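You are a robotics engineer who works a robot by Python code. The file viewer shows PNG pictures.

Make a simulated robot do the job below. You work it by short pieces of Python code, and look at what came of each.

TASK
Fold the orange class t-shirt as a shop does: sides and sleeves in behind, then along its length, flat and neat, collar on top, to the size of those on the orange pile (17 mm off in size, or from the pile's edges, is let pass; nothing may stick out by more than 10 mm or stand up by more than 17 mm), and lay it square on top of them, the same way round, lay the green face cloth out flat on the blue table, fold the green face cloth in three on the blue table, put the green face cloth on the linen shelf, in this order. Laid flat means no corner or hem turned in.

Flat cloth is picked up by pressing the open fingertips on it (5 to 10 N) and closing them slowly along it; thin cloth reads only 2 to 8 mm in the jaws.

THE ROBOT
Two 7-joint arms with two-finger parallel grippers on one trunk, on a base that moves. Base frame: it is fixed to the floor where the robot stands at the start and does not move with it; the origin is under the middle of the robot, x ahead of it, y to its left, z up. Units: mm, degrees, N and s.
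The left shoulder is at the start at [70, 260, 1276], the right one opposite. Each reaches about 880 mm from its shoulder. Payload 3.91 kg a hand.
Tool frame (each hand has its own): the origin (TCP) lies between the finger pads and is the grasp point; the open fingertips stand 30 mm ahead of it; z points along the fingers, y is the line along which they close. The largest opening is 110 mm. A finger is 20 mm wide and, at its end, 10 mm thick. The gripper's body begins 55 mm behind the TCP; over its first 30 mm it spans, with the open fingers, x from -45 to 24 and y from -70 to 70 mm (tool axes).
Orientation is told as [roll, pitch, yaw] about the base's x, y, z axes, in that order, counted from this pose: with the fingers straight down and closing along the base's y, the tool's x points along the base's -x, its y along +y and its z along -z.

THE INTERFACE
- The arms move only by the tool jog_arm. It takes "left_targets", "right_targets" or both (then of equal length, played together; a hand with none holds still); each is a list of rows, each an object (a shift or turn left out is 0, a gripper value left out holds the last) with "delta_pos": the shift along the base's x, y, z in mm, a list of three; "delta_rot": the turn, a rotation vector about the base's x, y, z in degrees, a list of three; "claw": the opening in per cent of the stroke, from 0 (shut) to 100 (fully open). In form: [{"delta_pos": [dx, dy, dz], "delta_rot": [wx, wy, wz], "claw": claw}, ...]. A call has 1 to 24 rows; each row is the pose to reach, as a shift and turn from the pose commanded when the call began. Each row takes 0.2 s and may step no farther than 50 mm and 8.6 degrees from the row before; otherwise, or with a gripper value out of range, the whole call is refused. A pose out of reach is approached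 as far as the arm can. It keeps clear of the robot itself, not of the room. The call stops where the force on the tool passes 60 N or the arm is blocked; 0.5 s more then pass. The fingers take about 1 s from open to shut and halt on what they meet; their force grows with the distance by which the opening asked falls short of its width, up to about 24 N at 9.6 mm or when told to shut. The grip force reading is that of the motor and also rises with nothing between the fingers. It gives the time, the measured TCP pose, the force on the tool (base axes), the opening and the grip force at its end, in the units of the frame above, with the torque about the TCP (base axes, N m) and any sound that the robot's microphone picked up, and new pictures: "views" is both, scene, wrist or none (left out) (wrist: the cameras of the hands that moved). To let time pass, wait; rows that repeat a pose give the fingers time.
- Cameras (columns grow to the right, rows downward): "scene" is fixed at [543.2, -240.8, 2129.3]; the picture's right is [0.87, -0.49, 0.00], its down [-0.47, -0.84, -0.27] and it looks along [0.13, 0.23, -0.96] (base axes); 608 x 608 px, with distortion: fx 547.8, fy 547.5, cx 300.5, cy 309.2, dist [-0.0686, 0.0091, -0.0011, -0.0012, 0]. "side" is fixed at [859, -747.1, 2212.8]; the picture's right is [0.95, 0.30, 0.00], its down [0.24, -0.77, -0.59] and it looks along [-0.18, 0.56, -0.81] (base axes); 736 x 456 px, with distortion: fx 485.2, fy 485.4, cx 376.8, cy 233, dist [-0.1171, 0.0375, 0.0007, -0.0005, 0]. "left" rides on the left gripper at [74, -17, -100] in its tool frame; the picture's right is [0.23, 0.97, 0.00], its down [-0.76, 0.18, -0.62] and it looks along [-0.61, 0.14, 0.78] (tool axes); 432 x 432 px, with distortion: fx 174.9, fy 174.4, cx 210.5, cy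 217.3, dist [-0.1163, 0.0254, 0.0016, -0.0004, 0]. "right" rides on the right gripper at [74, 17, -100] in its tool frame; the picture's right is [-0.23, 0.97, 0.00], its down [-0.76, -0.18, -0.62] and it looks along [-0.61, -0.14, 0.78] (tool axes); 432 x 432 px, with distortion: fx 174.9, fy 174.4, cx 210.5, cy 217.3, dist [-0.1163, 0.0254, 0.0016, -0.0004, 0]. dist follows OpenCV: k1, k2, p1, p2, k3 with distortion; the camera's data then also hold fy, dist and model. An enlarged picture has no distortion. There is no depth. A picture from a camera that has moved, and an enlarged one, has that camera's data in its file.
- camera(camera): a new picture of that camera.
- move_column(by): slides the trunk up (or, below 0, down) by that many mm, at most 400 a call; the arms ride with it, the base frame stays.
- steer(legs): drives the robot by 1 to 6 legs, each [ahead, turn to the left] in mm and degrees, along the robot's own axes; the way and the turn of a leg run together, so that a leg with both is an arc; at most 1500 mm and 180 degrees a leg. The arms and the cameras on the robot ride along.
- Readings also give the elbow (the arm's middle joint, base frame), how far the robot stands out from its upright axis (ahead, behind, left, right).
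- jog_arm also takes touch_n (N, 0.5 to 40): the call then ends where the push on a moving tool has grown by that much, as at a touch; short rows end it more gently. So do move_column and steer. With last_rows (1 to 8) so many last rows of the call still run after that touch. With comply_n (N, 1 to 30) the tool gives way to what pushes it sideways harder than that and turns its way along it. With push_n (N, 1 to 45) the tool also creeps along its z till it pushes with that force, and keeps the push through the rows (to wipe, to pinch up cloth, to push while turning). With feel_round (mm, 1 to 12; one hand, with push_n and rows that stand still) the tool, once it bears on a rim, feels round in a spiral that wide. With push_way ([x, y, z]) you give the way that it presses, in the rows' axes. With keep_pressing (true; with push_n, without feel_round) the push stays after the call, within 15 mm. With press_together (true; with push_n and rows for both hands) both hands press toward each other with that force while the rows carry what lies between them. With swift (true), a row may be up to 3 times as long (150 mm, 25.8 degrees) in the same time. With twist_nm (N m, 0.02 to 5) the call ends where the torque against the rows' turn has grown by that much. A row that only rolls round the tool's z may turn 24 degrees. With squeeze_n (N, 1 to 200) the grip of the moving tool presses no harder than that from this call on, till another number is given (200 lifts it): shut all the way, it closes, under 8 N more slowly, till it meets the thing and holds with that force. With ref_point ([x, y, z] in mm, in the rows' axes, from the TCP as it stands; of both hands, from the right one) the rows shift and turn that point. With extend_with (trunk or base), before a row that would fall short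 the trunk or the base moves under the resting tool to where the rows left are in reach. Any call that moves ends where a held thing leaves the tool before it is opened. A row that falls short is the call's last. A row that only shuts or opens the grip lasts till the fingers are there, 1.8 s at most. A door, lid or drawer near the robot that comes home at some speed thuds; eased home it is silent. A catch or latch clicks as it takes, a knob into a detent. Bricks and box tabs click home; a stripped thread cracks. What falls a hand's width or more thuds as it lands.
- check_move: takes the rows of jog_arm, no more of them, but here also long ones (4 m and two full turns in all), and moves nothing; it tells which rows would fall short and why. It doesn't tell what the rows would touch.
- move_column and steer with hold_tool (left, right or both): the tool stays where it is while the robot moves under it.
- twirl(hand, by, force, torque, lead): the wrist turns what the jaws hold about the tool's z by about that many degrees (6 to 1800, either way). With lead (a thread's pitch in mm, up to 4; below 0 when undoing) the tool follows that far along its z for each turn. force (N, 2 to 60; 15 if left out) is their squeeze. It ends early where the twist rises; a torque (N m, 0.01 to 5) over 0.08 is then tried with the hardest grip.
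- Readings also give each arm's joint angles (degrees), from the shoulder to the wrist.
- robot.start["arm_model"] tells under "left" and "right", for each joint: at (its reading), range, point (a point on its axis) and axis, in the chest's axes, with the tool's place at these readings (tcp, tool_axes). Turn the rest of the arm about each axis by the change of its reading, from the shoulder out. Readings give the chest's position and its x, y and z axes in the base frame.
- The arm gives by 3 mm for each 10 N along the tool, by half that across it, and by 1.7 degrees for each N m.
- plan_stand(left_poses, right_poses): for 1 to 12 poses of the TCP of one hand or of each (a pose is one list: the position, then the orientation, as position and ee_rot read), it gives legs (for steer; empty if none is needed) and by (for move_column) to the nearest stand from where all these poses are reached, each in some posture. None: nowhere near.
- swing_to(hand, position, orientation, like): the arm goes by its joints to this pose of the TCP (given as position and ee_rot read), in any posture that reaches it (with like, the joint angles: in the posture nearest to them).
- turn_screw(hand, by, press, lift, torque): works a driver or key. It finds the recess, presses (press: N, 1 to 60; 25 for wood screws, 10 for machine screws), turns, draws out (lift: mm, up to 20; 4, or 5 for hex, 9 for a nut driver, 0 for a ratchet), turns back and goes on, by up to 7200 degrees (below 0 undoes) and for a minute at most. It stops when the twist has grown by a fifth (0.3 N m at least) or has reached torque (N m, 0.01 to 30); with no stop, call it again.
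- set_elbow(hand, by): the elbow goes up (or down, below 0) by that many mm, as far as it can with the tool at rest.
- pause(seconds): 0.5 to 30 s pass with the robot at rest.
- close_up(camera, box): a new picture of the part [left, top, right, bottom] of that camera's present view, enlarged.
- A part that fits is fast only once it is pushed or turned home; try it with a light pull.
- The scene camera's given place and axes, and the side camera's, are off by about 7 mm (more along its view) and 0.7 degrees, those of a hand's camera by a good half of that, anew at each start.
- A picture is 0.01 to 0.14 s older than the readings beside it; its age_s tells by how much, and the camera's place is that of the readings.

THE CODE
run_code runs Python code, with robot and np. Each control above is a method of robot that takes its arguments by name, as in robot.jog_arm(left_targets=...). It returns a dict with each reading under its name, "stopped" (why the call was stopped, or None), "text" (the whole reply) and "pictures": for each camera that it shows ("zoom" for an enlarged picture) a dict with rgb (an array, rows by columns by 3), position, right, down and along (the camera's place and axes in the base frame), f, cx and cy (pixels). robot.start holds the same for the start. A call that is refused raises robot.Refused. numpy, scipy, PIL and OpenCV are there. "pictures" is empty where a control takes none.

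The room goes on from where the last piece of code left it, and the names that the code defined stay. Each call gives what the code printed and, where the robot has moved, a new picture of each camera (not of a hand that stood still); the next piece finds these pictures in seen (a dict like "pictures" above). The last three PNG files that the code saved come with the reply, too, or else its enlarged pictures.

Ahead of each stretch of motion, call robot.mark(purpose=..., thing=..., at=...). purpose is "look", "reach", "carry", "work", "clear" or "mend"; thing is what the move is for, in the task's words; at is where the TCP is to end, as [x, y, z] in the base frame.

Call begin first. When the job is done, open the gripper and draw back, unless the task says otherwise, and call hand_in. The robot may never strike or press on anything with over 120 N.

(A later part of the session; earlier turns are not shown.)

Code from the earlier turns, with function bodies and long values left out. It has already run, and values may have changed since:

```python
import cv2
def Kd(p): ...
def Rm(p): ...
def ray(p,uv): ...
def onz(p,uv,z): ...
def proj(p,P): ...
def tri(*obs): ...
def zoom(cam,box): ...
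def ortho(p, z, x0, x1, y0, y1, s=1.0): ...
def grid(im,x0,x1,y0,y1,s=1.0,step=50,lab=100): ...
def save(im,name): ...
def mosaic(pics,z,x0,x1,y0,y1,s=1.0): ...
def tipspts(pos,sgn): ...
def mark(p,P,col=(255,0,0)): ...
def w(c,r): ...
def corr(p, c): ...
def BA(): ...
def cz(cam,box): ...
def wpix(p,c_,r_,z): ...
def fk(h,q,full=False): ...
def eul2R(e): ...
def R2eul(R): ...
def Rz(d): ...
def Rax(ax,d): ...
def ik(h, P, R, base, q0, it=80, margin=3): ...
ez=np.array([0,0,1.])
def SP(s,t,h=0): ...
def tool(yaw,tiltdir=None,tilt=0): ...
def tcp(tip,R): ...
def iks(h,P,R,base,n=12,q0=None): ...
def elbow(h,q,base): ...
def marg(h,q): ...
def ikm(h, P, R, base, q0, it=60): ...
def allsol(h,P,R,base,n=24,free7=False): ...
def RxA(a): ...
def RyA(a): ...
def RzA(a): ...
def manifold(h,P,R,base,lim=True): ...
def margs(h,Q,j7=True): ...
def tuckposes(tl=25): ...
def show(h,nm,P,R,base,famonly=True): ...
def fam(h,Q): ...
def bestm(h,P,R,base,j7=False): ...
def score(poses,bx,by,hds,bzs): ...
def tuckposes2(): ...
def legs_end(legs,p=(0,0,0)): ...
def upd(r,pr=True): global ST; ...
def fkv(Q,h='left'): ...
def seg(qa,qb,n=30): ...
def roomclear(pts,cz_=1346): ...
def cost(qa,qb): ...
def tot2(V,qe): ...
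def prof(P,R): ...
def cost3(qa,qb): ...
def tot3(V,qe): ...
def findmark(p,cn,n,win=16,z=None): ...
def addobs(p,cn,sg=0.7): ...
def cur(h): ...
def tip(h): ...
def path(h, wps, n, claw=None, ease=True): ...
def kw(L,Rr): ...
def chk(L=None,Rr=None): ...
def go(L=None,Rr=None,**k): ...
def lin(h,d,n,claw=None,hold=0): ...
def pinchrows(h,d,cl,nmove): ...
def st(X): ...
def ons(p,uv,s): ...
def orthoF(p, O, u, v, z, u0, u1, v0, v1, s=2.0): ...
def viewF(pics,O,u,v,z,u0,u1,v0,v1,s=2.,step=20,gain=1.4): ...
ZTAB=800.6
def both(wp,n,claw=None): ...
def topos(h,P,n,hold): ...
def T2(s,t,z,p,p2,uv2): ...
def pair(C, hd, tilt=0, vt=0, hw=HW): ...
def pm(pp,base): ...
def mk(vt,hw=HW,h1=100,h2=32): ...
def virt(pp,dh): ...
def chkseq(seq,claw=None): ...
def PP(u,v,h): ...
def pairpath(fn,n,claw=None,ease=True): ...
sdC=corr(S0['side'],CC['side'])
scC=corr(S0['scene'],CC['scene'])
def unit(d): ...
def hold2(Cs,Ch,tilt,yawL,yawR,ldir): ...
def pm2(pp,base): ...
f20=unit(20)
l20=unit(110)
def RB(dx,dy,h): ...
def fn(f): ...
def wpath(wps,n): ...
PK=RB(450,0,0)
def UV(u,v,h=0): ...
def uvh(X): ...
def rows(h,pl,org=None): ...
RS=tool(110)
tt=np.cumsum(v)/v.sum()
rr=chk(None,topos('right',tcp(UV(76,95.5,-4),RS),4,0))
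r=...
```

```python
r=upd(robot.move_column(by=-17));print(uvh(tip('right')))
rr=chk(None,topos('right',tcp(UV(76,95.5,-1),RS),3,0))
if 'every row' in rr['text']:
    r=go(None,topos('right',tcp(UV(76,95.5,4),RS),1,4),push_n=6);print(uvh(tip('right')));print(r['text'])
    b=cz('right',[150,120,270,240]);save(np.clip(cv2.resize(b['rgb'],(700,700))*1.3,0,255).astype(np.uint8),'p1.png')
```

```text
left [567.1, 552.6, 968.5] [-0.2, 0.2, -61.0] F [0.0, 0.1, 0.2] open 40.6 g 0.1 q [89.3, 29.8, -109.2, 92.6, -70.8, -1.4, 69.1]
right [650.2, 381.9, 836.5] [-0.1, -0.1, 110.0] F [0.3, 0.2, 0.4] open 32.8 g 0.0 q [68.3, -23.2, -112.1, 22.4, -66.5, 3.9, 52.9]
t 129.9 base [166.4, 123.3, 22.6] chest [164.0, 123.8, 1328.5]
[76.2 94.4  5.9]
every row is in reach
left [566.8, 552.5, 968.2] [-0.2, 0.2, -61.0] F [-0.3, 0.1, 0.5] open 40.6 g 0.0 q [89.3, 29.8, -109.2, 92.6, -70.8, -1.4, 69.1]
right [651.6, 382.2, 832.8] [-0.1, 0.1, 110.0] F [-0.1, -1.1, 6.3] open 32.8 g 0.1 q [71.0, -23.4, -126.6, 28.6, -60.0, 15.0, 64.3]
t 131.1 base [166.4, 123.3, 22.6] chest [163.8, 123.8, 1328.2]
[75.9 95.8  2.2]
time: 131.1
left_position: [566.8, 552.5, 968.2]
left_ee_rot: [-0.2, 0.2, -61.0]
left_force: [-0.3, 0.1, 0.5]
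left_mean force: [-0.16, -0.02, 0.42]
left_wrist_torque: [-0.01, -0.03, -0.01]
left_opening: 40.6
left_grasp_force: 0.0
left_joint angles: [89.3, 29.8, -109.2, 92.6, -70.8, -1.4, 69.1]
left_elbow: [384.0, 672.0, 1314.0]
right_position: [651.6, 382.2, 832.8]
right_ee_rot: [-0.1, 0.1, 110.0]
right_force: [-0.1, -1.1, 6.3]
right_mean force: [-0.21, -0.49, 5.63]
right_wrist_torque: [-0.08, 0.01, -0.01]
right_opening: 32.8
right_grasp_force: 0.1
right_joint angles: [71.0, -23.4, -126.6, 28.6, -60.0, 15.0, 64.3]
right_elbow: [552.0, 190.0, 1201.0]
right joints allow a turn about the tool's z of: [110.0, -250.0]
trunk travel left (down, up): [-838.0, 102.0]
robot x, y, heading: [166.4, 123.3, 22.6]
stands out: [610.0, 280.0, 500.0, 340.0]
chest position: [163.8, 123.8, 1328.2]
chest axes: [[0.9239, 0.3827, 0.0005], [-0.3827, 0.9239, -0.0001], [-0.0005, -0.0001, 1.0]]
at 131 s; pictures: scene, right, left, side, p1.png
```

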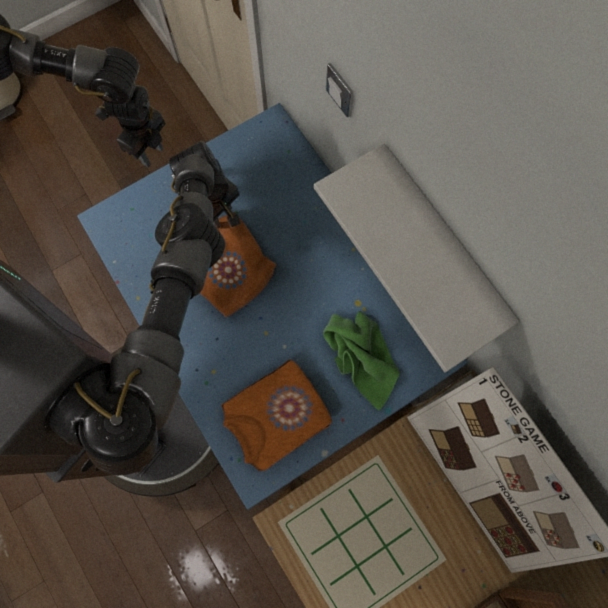

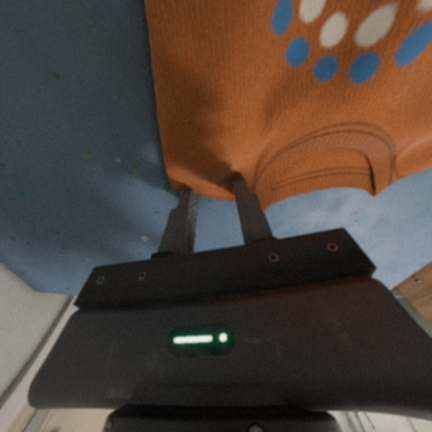

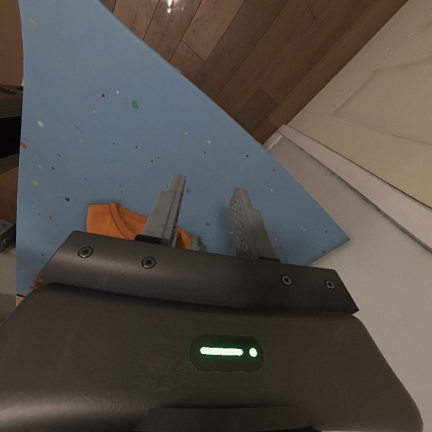

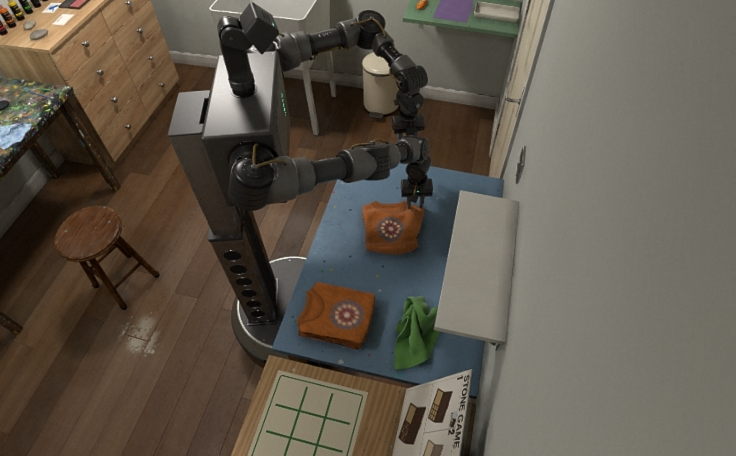

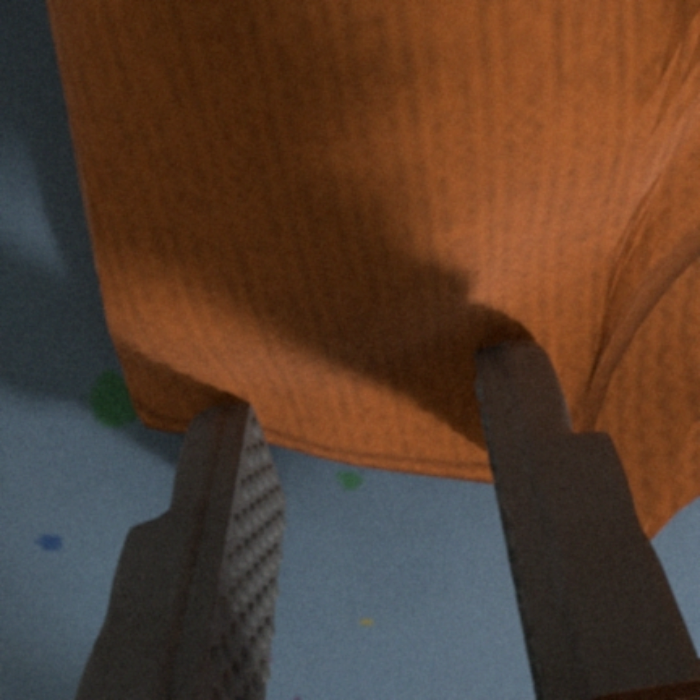

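```python
cl=list(np.linspace(30,0,8)[1:])+[0]
r=go(None,pinchrows('right',[0,0,0],cl,8),push_n=6);print(uvh(tip('right')))
b=cz('right',[150,120,270,240]);save(np.clip(cv2.resize(b['rgb'],(700,700))*1.3,0,255).astype(np.uint8),'p1.png')
u=proj(sdC,tip('right'))[0];save(np.clip(cz('side',[u[0]-35,u[1]-20,u[0]+35,u[1]+24])['rgb']*1.5,0,255).astype(np.uint8),'p2.png')
```

```text
left [567.2, 552.0, 968.3] [-0.2, 0.2, -61.0] F [-0.2, -0.1, 0.0] open 40.6 g 0.1 q [89.3, 29.7, -109.2, 92.7, -70.8, -1.4, 69.2]
right [652.0, 382.3, 832.8] [-0.2, 0.0, 110.2] F [0.5, 0.3, 5.3] open 3.1 g 15.5 q [71.1, -23.3, -126.4, 28.9, -60.0, 14.7, 64.1]
t 137.7 base [166.4, 123.3, 22.6] chest [164.1, 123.9, 1328.2]
[75.9 96.3  2.2]
at 138 s; pictures: scene, right, side, p1.png, p2.png
```

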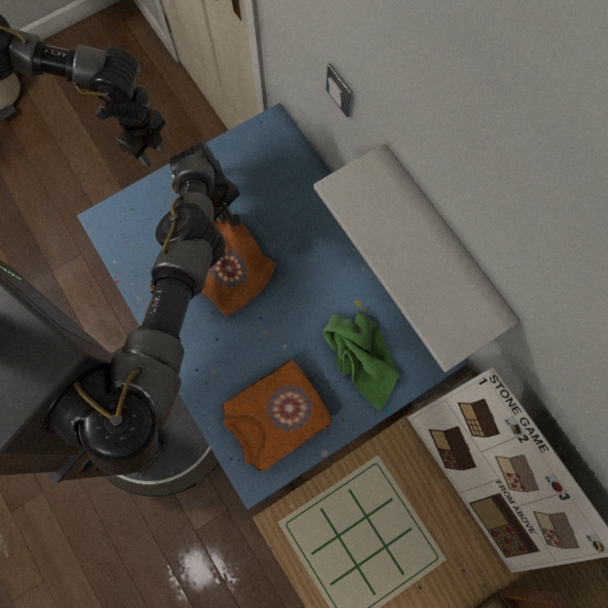

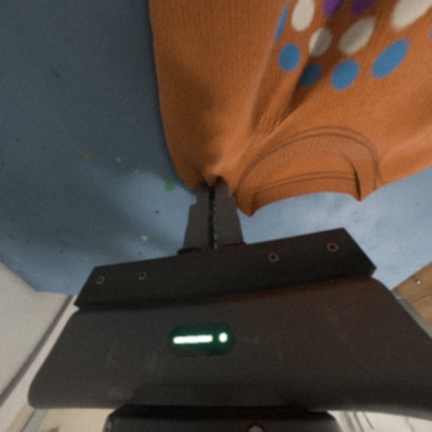

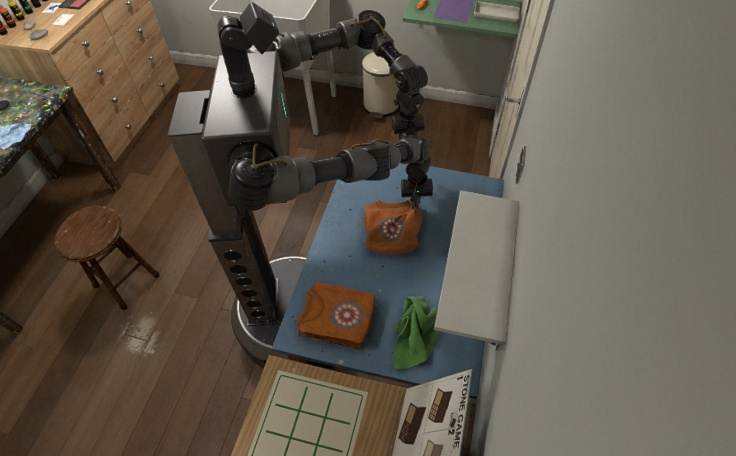

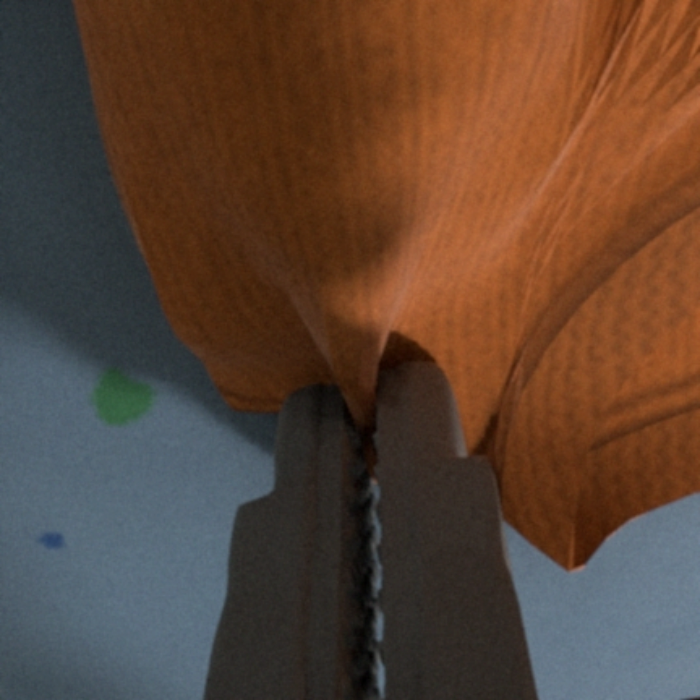

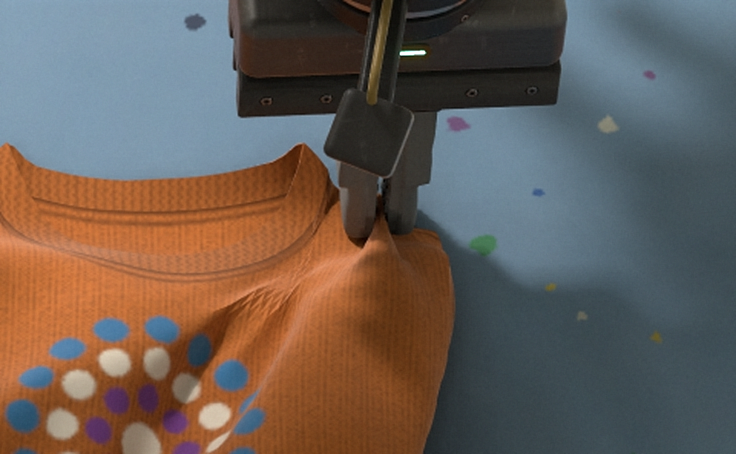

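```python
wq=wpath([tip('right'),UV(48,78,80),UV(-35,32,152),UV(-125,12,172),UV(-215,28,145)],4)
Rr=[(tcp(wq(f),tool(110)),tool(110+170*f),0) for f in tt]
rr=chk(None,Rr)
if 'every row' in rr['text']:
    r=go(None,Rr);print(uvh(tip('right')))
    save(np.clip(cz('side',[330,160,470,290])['rgb']*1.5,0,255).astype(np.uint8),'p1.png')
    save(np.clip(cz('scene',[150,190,330,370])['rgb']*1.4,0,255).astype(np.uint8),'p2.png')
    save(np.clip(cv2.resize(cz('right',[60,0,360,300])['rgb'],(700,700))*1.3,0,255).astype(np.uint8),'p3.png')
```

```text
every row is in reach
left [567.6, 552.1, 968.0] [-0.2, 0.2, -61.0] F [0.1, 0.1, 0.2] open 40.6 g 0.1 q [89.3, 29.7, -109.2, 92.7, -70.8, -1.4, 69.2]
right [687.7, 85.0, 973.0] [-0.1, -0.1, -80.4] F [0.0, 0.3, -0.1] open 3.1 g 15.4 q [98.1, 30.2, -123.8, 111.3, -59.8, -3.7, -89.1]
t 143.9 base [166.4, 123.3, 22.6] chest [164.6, 124.1, 1328.1]
[-215.8   28.   142.4]
at 144 s; pictures: scene, right, side, p1.png, p2.png, p3.png
```

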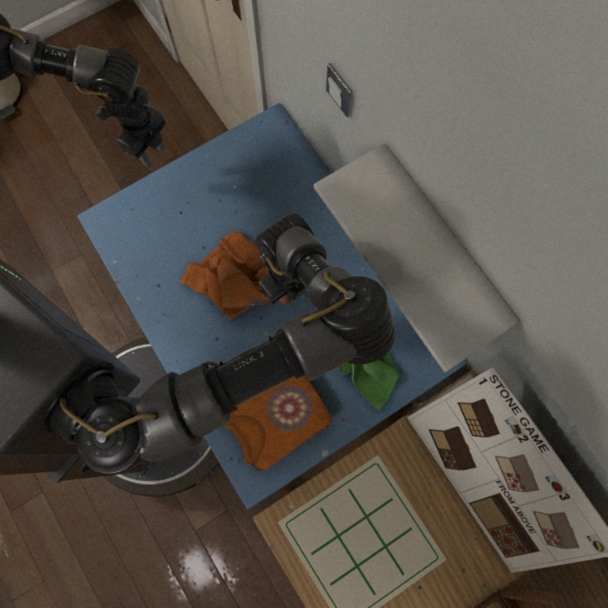

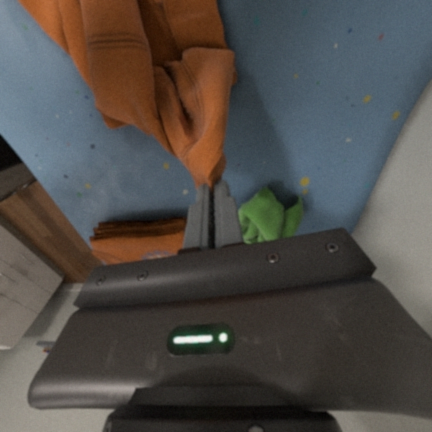

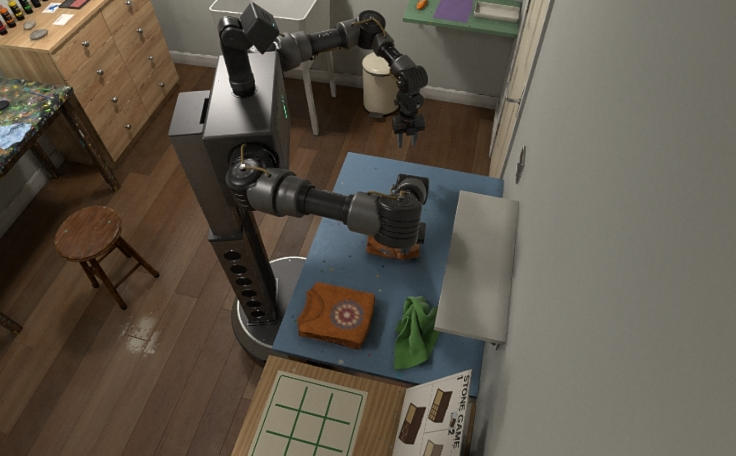

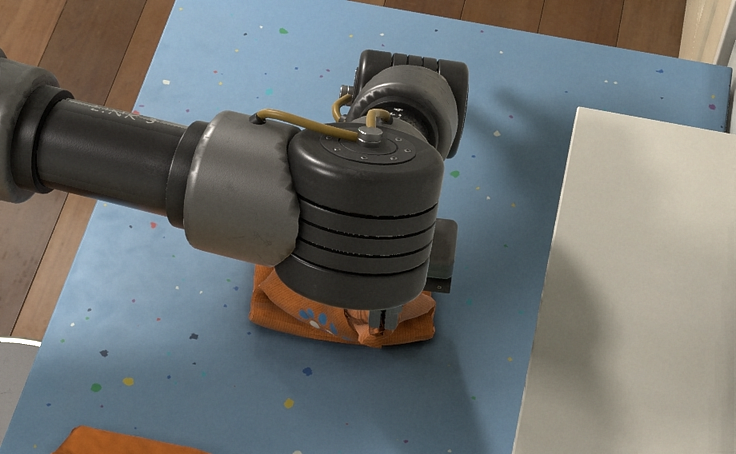

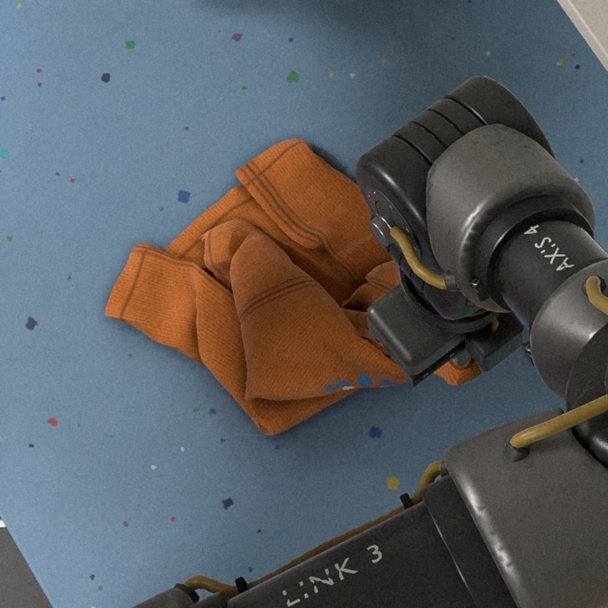

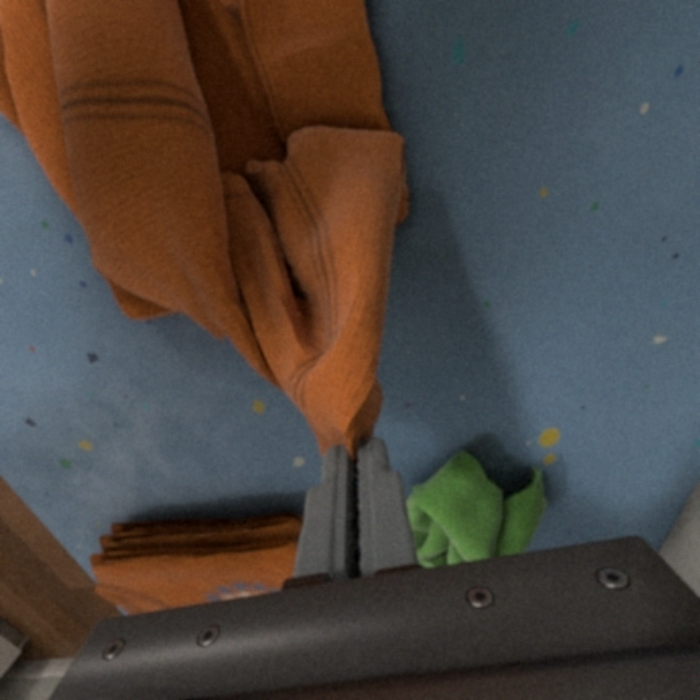

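```python
Sz=cz('scene',[170,215,280,325])
save(viewF([Sz],PK,l20,f20,808,-140,70,-130,130,s=4,step=10),'p1.png')
Sz2=cz('scene',[205,218,265,278]);save(np.clip(Sz2['rgb']*1.5,0,255).astype(np.uint8),'p2.png')
save(np.clip(cv2.resize(cz('left',[70,170,220,260])['rgb'],(800,800))*1.3,0,255).astype(np.uint8),'p3.png')
```

```text
at 145 s; pictures: p1.png, p2.png, p3.png
```

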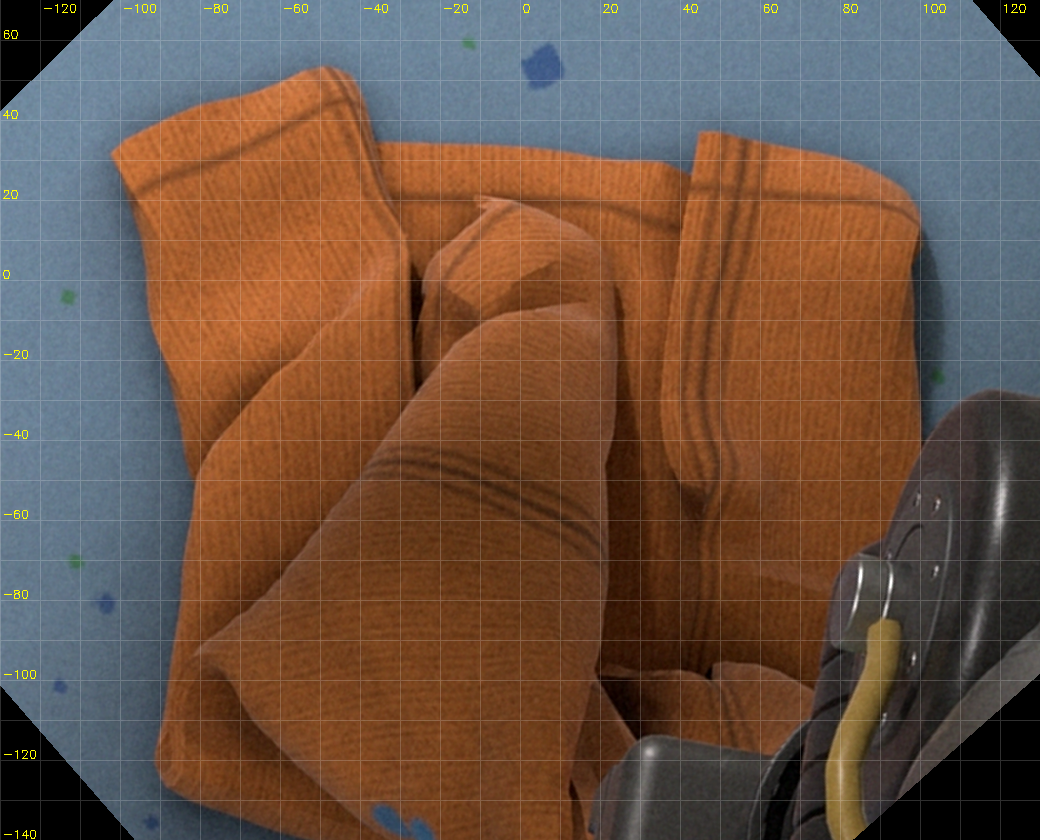

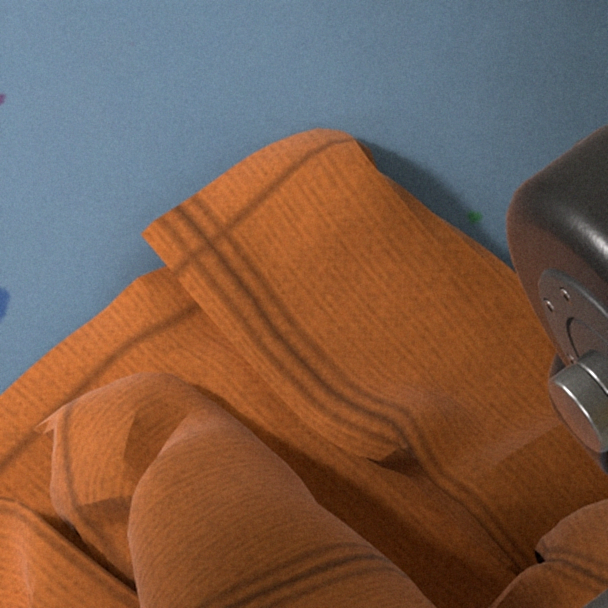

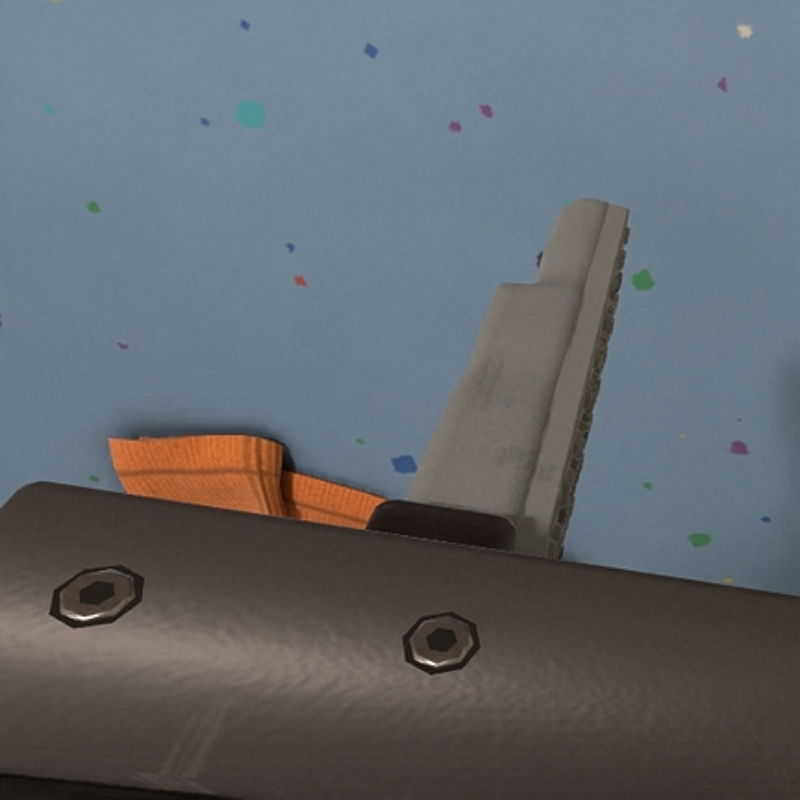

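```python
RH=tool(290)
robot.mark(purpose='mend',thing='orange class t-shirt, far hem corner',at=tcp(UV(11,91,4),RH).tolist())
L=path('left',[(tcp(UV(25,93,100),RH),RH),(tcp(UV(11,92,28),RH),RH)],11,claw=[26]*11)
rr=chk(L+[(tcp(UV(11,92,-2),RH),RH,26)],None)
if 'every row' in rr['text']:
    r=go(L,None);print(uvh(tip('left')))
    b=cz('left',[150,110,270,230]);save(np.clip(cv2.resize(mark(b,[UV(11,78,8),UV(11,106,0),UV(21,78,8),UV(21,106,0)]),(700,700))*1.3,0,255).astype(np.uint8),'p1.png')
```

```text
every row is in reach
left [670.5, 320.2, 858.2] [0.0, -0.3, -69.9] F [0.3, 0.2, 0.6] open 28.6 g 0.1 q [76.9, -10.8, -117.6, 52.9, -62.1, 4.2, 65.5]
right [687.3, 85.7, 973.3] [-0.1, -0.1, -80.1] F [-0.2, 0.2, 0.3] open 3.1 g 15.6 q [98.2, 30.1, -123.8, 111.4, -59.8, -3.6, -89.3]
t 147.5 base [166.4, 123.3, 22.6] chest [164.6, 124.1, 1327.9]
[11.  92.3 27.6]
at 148 s; pictures: scene, left, side, p1.png
```

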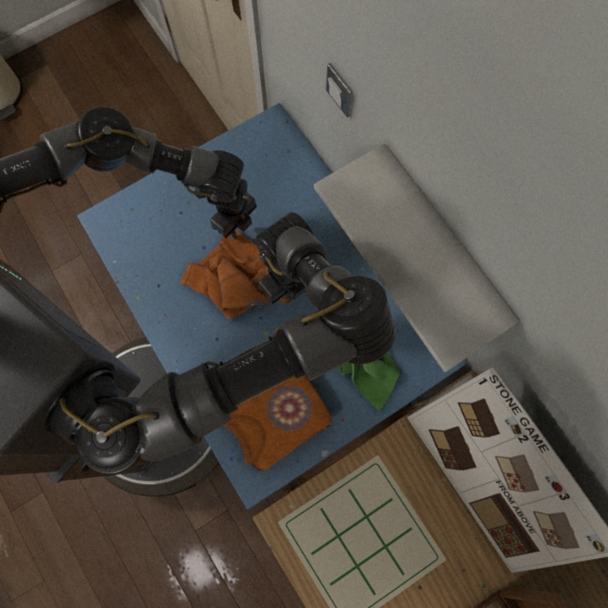

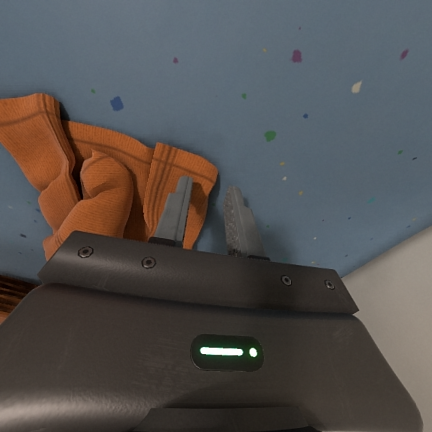

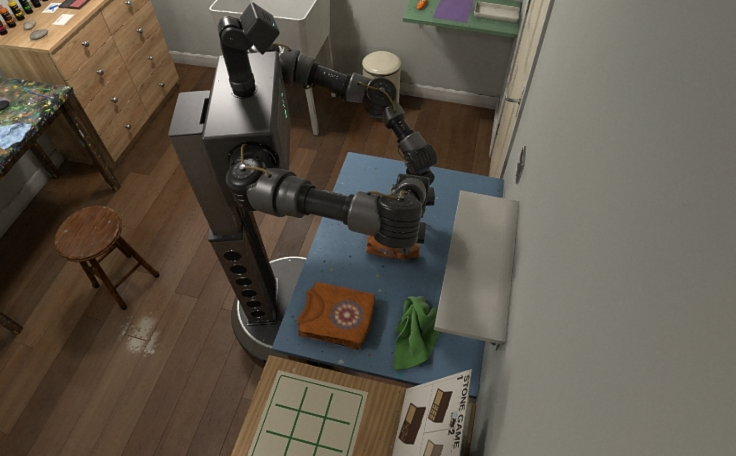

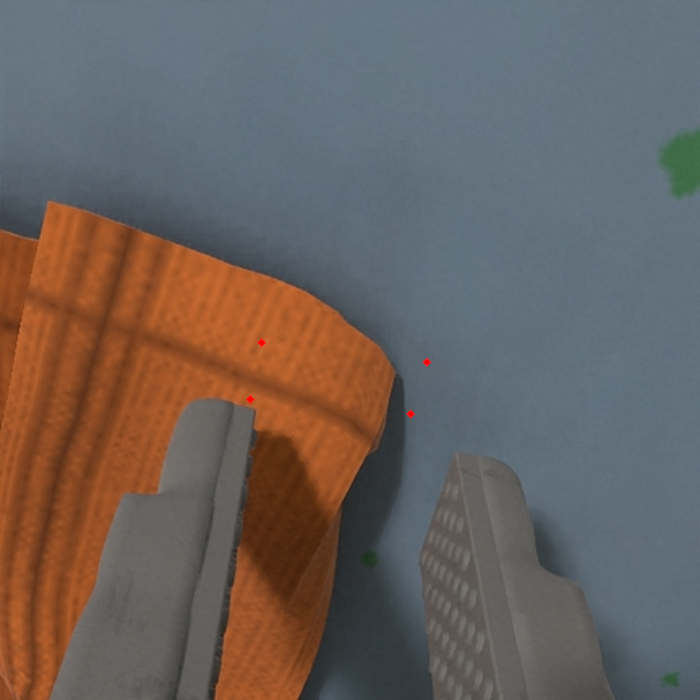

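```python
r=go(topos('left',tcp(UV(12.5,91.5,10),RH),2,4),None,push_n=6);print(uvh(tip('left')))
cl=list(np.linspace(26,0,7)[1:])+[0]
r=go(pinchrows('left',8*f20,cl,5),None,push_n=6);print(uvh(tip('left')))
b=cz('left',[150,110,270,230]);save(np.clip(cv2.resize(b['rgb'],(700,700))*1.3,0,255).astype(np.uint8),'p1.png')
u=proj(scC,tip('left'))[0];save(np.clip(cz('scene',[u[0]-35,u[1]-35,u[0]+35,u[1]+35])['rgb']*1.5,0,255).astype(np.uint8),'p2.png')
```

```text
left [668.8, 321.2, 835.9] [0.1, -0.3, -69.9] F [0.0, -0.3, 1.4] open 28.6 g 0.0 q [74.3, -11.7, -119.0, 49.1, -60.3, 4.3, 63.5]
right [687.3, 85.5, 973.2] [-0.1, -0.1, -80.1] F [-0.2, 0.3, 0.2] open 3.1 g 15.1 q [98.2, 30.1, -123.8, 111.4, -59.8, -3.6, -89.3]
t 149.2 base [166.4, 123.3, 22.6] chest [164.5, 123.8, 1327.9]
[12.6 91.1  5.3]
left [675.7, 322.9, 834.7] [0.1, 0.1, -70.0] F [-1.3, -0.9, 6.0] open 4.8 g 2.7 q [73.8, -13.5, -120.2, 44.5, -60.4, 6.5, 61.5]
right [686.8, 85.3, 973.5] [0.0, -0.1, -80.1] F [-0.2, 0.3, 0.1] open 3.1 g 15.4 q [98.2, 30.1, -123.8, 111.4, -59.8, -3.6, -89.3]
t 155.6 base [166.4, 123.3, 22.6] chest [163.9, 123.5, 1327.9]
[12.  98.2  4.1]
at 156 s; pictures: scene, left, side, p1.png, p2.png
```

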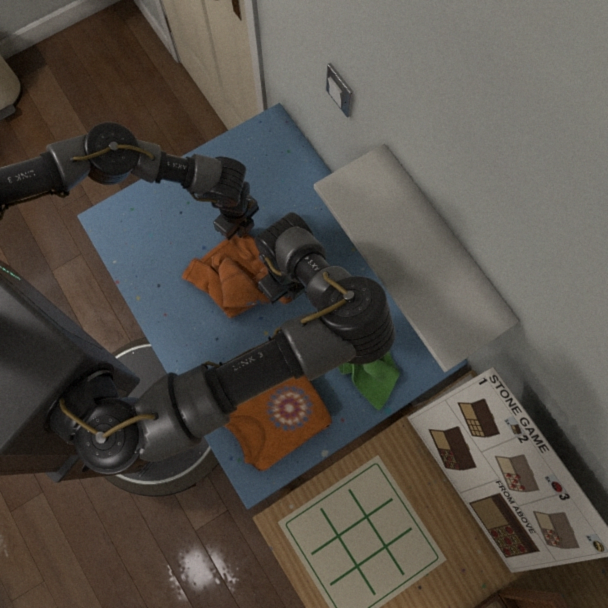

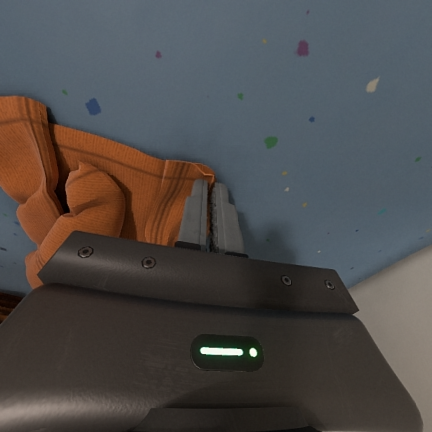

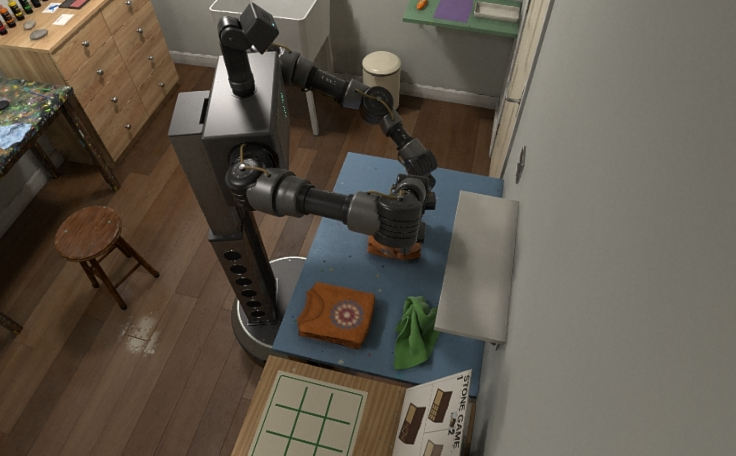

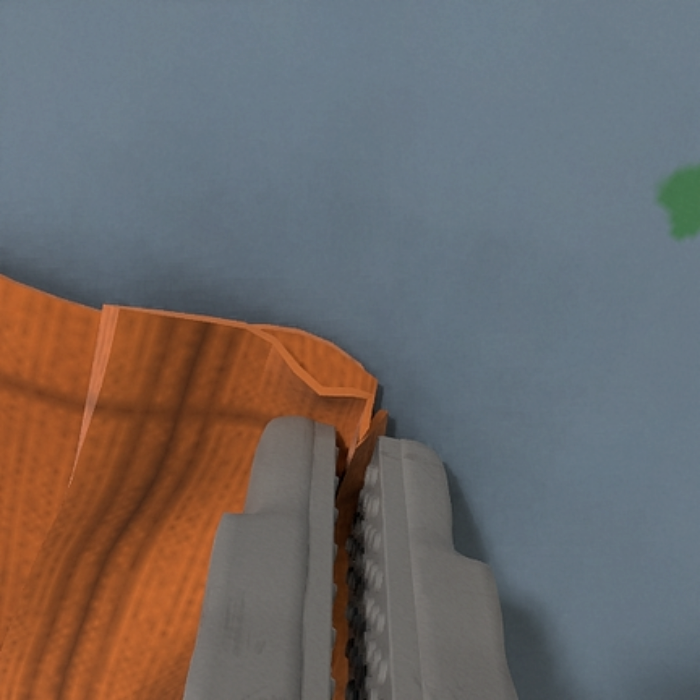

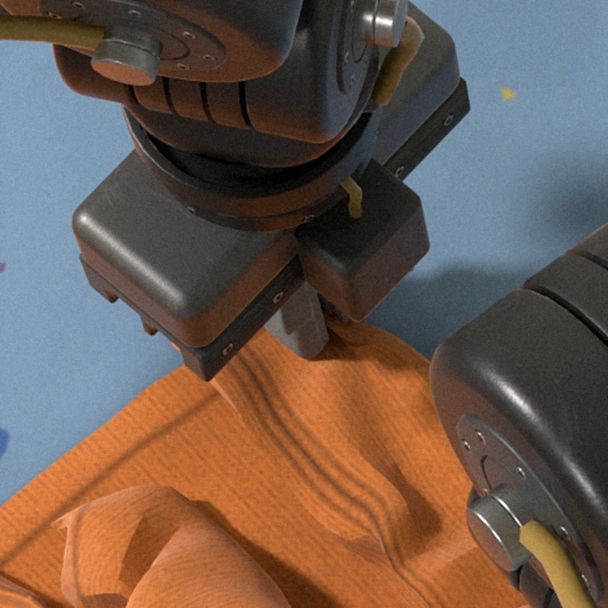

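```python
bc=np.array([164.6,124.1,0]);fw=unit(22.6);lw=unit(112.6)
def RB(dx,dy,h): return bc+dx*fw+dy*lw+ez*(ZTAB+h)
def rel(X): X=np.array(X)-bc;return np.array([X@fw,X@lw,X[2]-ZTAB])
print(rel(tip('left')),rel(tip('right')))
RH=tool(292.6);DH=201;CY=-30
L=path('left',[(tcp(RB(510,55,125),RH),RH),(tcp(RB(470,140,270),RH),RH),(tcp(RB(450,CY+DH,375),RH),RH)],18,claw=[0]*18)
Rr=path('right',[(tcp(RB(468,-234,205),RH),RH),(tcp(RB(458,-232,295),RH),RH),(tcp(RB(450,CY-DH,375),RH),RH)],18,claw=[0]*18)
print([round(np.linalg.norm(a_[0]-b_[0])) for a_,b_ in zip(L,Rr)])
rr=chk(L,Rr)
if 'every row' in rr['text']:
    r=go(L,Rr)
    save(np.clip(cz('side',[310,120,470,290])['rgb']*1.5,0,255).astype(np.uint8),'p1.png')
    save(np.clip(cz('scene',[110,130,350,370])['rgb']*1.4,0,255).astype(np.uint8),'p2.png')
    a=cz('left',[110,70,310,270]);b=cz('right',[70,0,350,280])
    save(np.clip(np.hstack([a['rgb'],b['rgb']])*1.4,0,255).astype(np.uint8),'p3.png')
```

```text
[548.3 -12.8   4.1] [ 467.2 -236.6  142.9]
[277, 279, 284, 290, 297, 304, 313, 324, 335, 346, 357, 367, 375, 382, 389, 395, 400, 402]
every row is in reach
left [514.8, 455.8, 1203.8] [0.1, -0.2, -67.5] F [0.1, -0.3, 0.0] open 2.2 g 24.2 q [124.6, 25.4, -110.2, 119.3, -70.5, 24.8, 92.7]
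right [669.4, 84.3, 1205.6] [0.1, 0.1, -67.5] F [0.3, 0.3, -0.3] open 3.1 g 15.0 q [126.9, 33.2, -113.7, 121.2, -72.1, 24.6, -94.5]
t 159.6 base [166.4, 123.3, 22.6] chest [164.4, 123.9, 1328.1]
at 160 s; pictures: scene, right, left, side, p1.png, p2.png, p3.png
```

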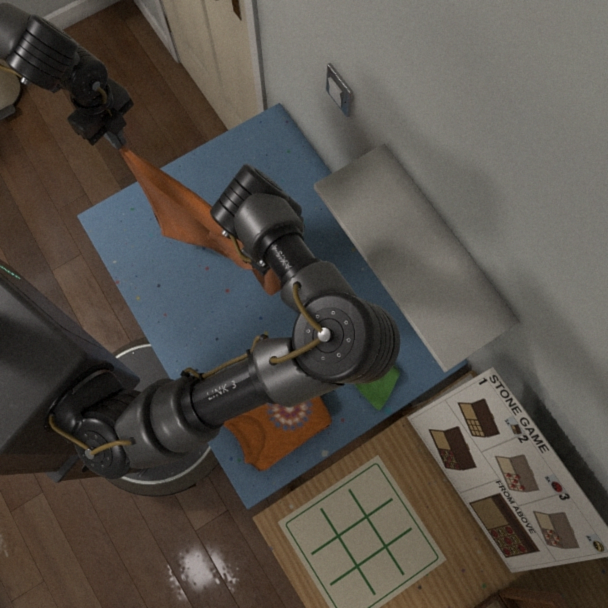

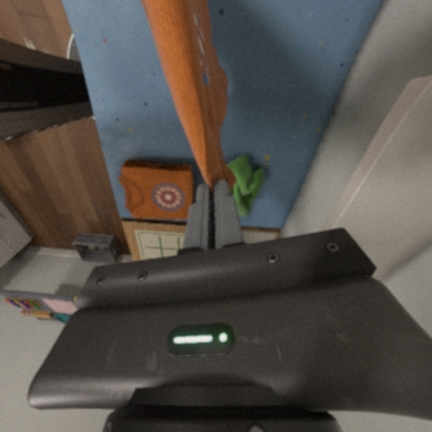

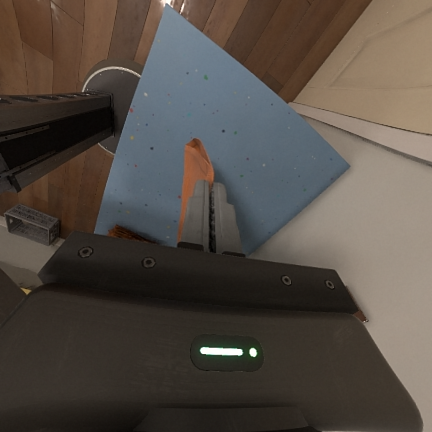

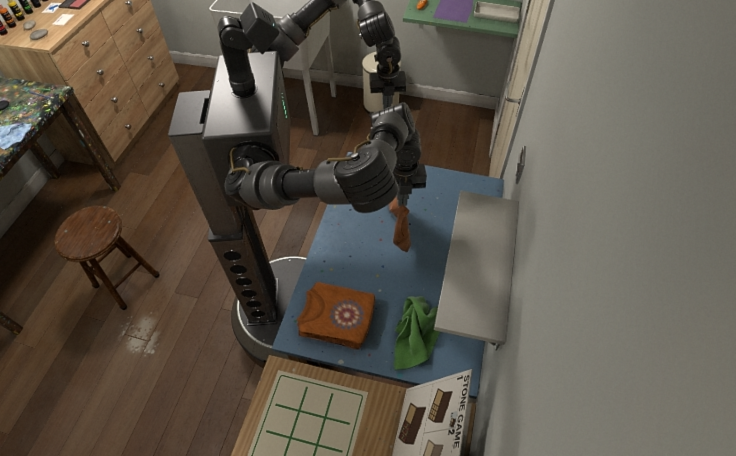

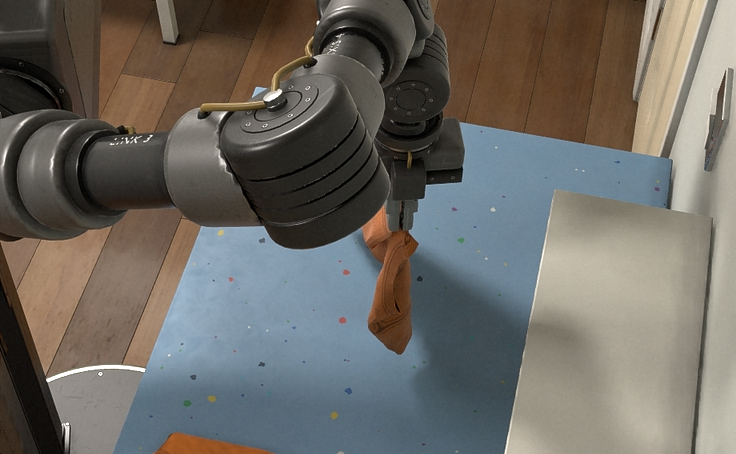

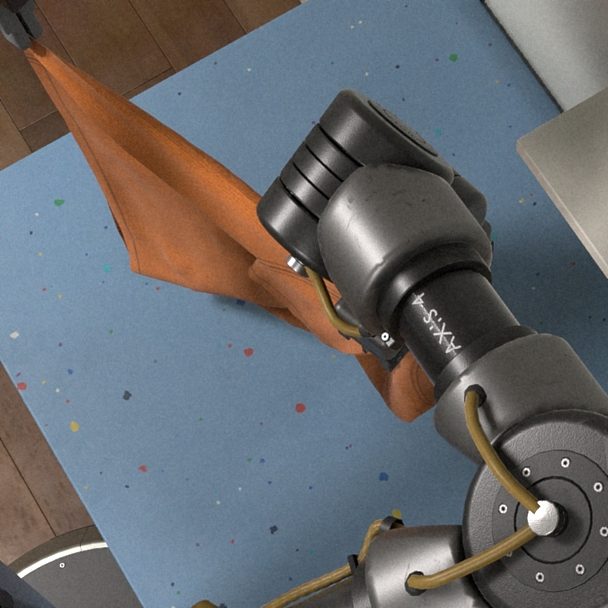

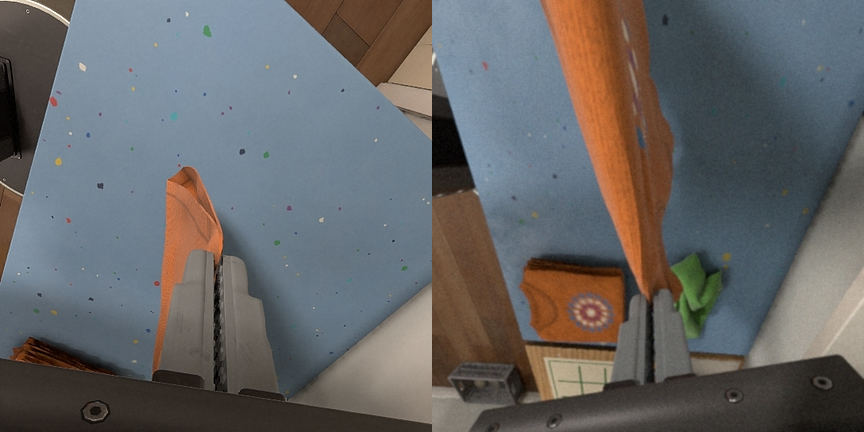

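```python
S_=cz('scene',[110,135,230,255]);save(np.clip(S_['rgb']*1.5,0,255).astype(np.uint8),'p1.png')
D_=cz('side',[370,185,440,260]);save(np.clip(D_['rgb']*1.7,0,255).astype(np.uint8),'p2.png')
b=cz('left',[175,130,250,205]);c=cz('scene',[210,230,300,320])
save(np.clip(np.hstack([cv2.resize(b['rgb'],(608,608)),c['rgb']])*1.4,0,255).astype(np.uint8),'p3.png')
```

```text
at 161 s; pictures: p1.png, p2.png, p3.png
```

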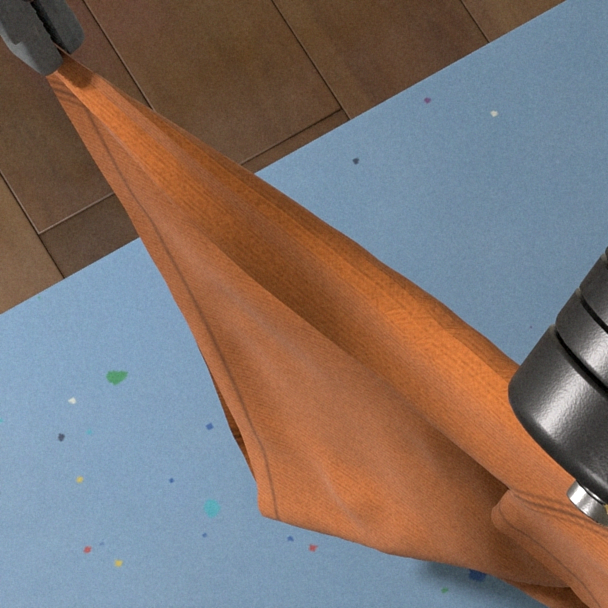

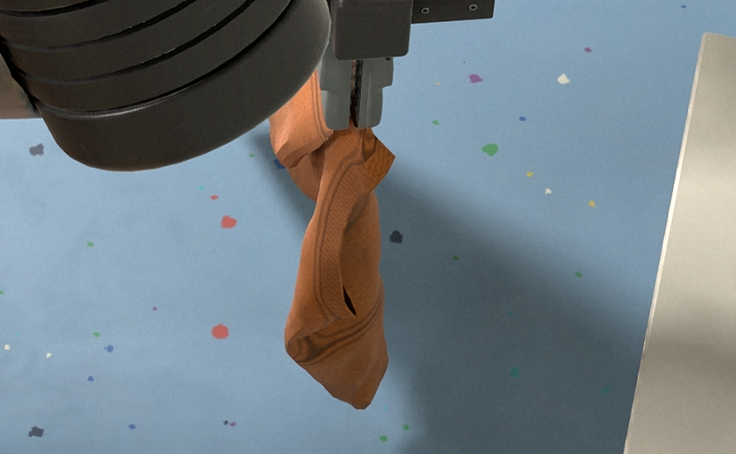

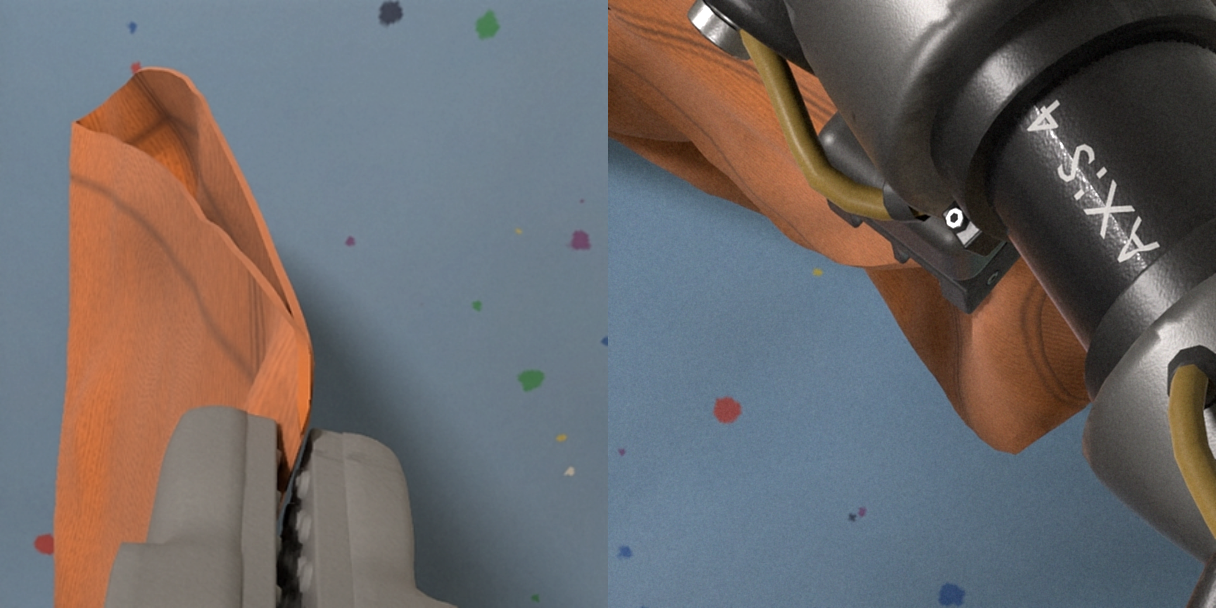

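```python
X,e=tri((D_,(360,408)),(c,(407,450)));print(rel(X),e)
X,e=tri((S_,(262,515)),(b,(75*432/608,122*432/608)));print(rel(X),e)
def line2(Pr,ang,h,tl=0,d=402):
    ax_=unit(ang);ld_=unit(ang-90);R=tool(ang+180,ld_,tl);P=np.array([Pr[0],Pr[1],ZTAB+h])
    return {'right':(tcp(P,R),R),'left':(tcp(P+d*ax_,R),R)}
for hd in (2,8,14):
    base=(164.6,124.1,hd,1328)
    print(hd,[pm(line2((785-k*np.cos(np.radians(7)),115-k*np.sin(np.radians(7))),97,360-k,tl),base) for k,tl in ((0,-8),(110,-4),(230,0),(345,0))],
      [int(bestm('left',tcp(np.array([640,92,800.6]),tool(y)),tool(y),base,True)[0]) for y in (277,97)])
```

```text
[ 464.  -195.7   67.2] [12.3, 12.3]
[402.6 111.5  70.1] [0.6, 0.6]
2 [[15, 19], [12, 24], [6, 22], [-1, 20]] [12, 12]
8 [[16, 22], [18, 25], [14, 24], [16, 16]] [4, 4]
14 [[19, 19], [20, 23], [19, 15], [17, 15]] [-1, -1]
at 161 s; pictures: none, as the robot has not moved
```

```python
robot.mark(purpose='mend',thing='orange class t-shirt, twisted at the hem',at=[455,120,845])
r=upd(robot.steer(legs=[[0,-16]]))
A=line2((765,150),97,372,-8);B_=line2((760,150),97,325,-8)
L=path('left',[A['left'],B_['left']],10,claw=[0]*10);Rr=path('right',[A['right'],B_['right']],10,claw=[0]*10)
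rr=chk(L,Rr)
if 'every row' in rr['text']:
    r=go(L,Rr)
    L,Rr=pairpath(lambda f:line2((760-315*f,150-38*f),97,325-311*f,-8+8*f),20,0);rr=chk(L,Rr)
    save(np.clip(cz('side',[360,120,500,290])['rgb']*1.5,0,255).astype(np.uint8),'p1.png')
    save(np.clip(cz('scene',[190,110,370,330])['rgb']*1.4,0,255).astype(np.uint8),'p2.png')
```

```text
left [593.7, 345.2, 1203.2] [0.0, -0.2, -83.6] F [0.0, 0.2, -0.3] open 2.2 g 24.0 q [124.6, 25.3, -110.1, 119.4, -70.5, 24.8, 92.8]
right [638.3, -54.3, 1205.2] [0.1, 0.0, -83.6] F [0.1, 0.3, -0.5] open 3.1 g 15.3 q [126.8, 33.2, -113.7, 121.3, -72.1, 24.6, -94.5]
t 162.1 base [163.8, 122.7, 6.3] chest [164.9, 125.0, 1328.1]
every row is in reach
Traceback (most recent call last):
  File "code79", line 8, in <module>
    r=go(L,Rr)
  File "code27", line 36, in go
    def go(L=None,Rr=None,**k): return upd(robot.jog_arm(**kw(L,Rr),**k))
                                           ~~~~~~~~~~~~~^^^^^^^^^^^^^^^^
Refused: row 3 steps farther than a row can; nothing moved
at 162 s; pictures: scene, right, left, side
```

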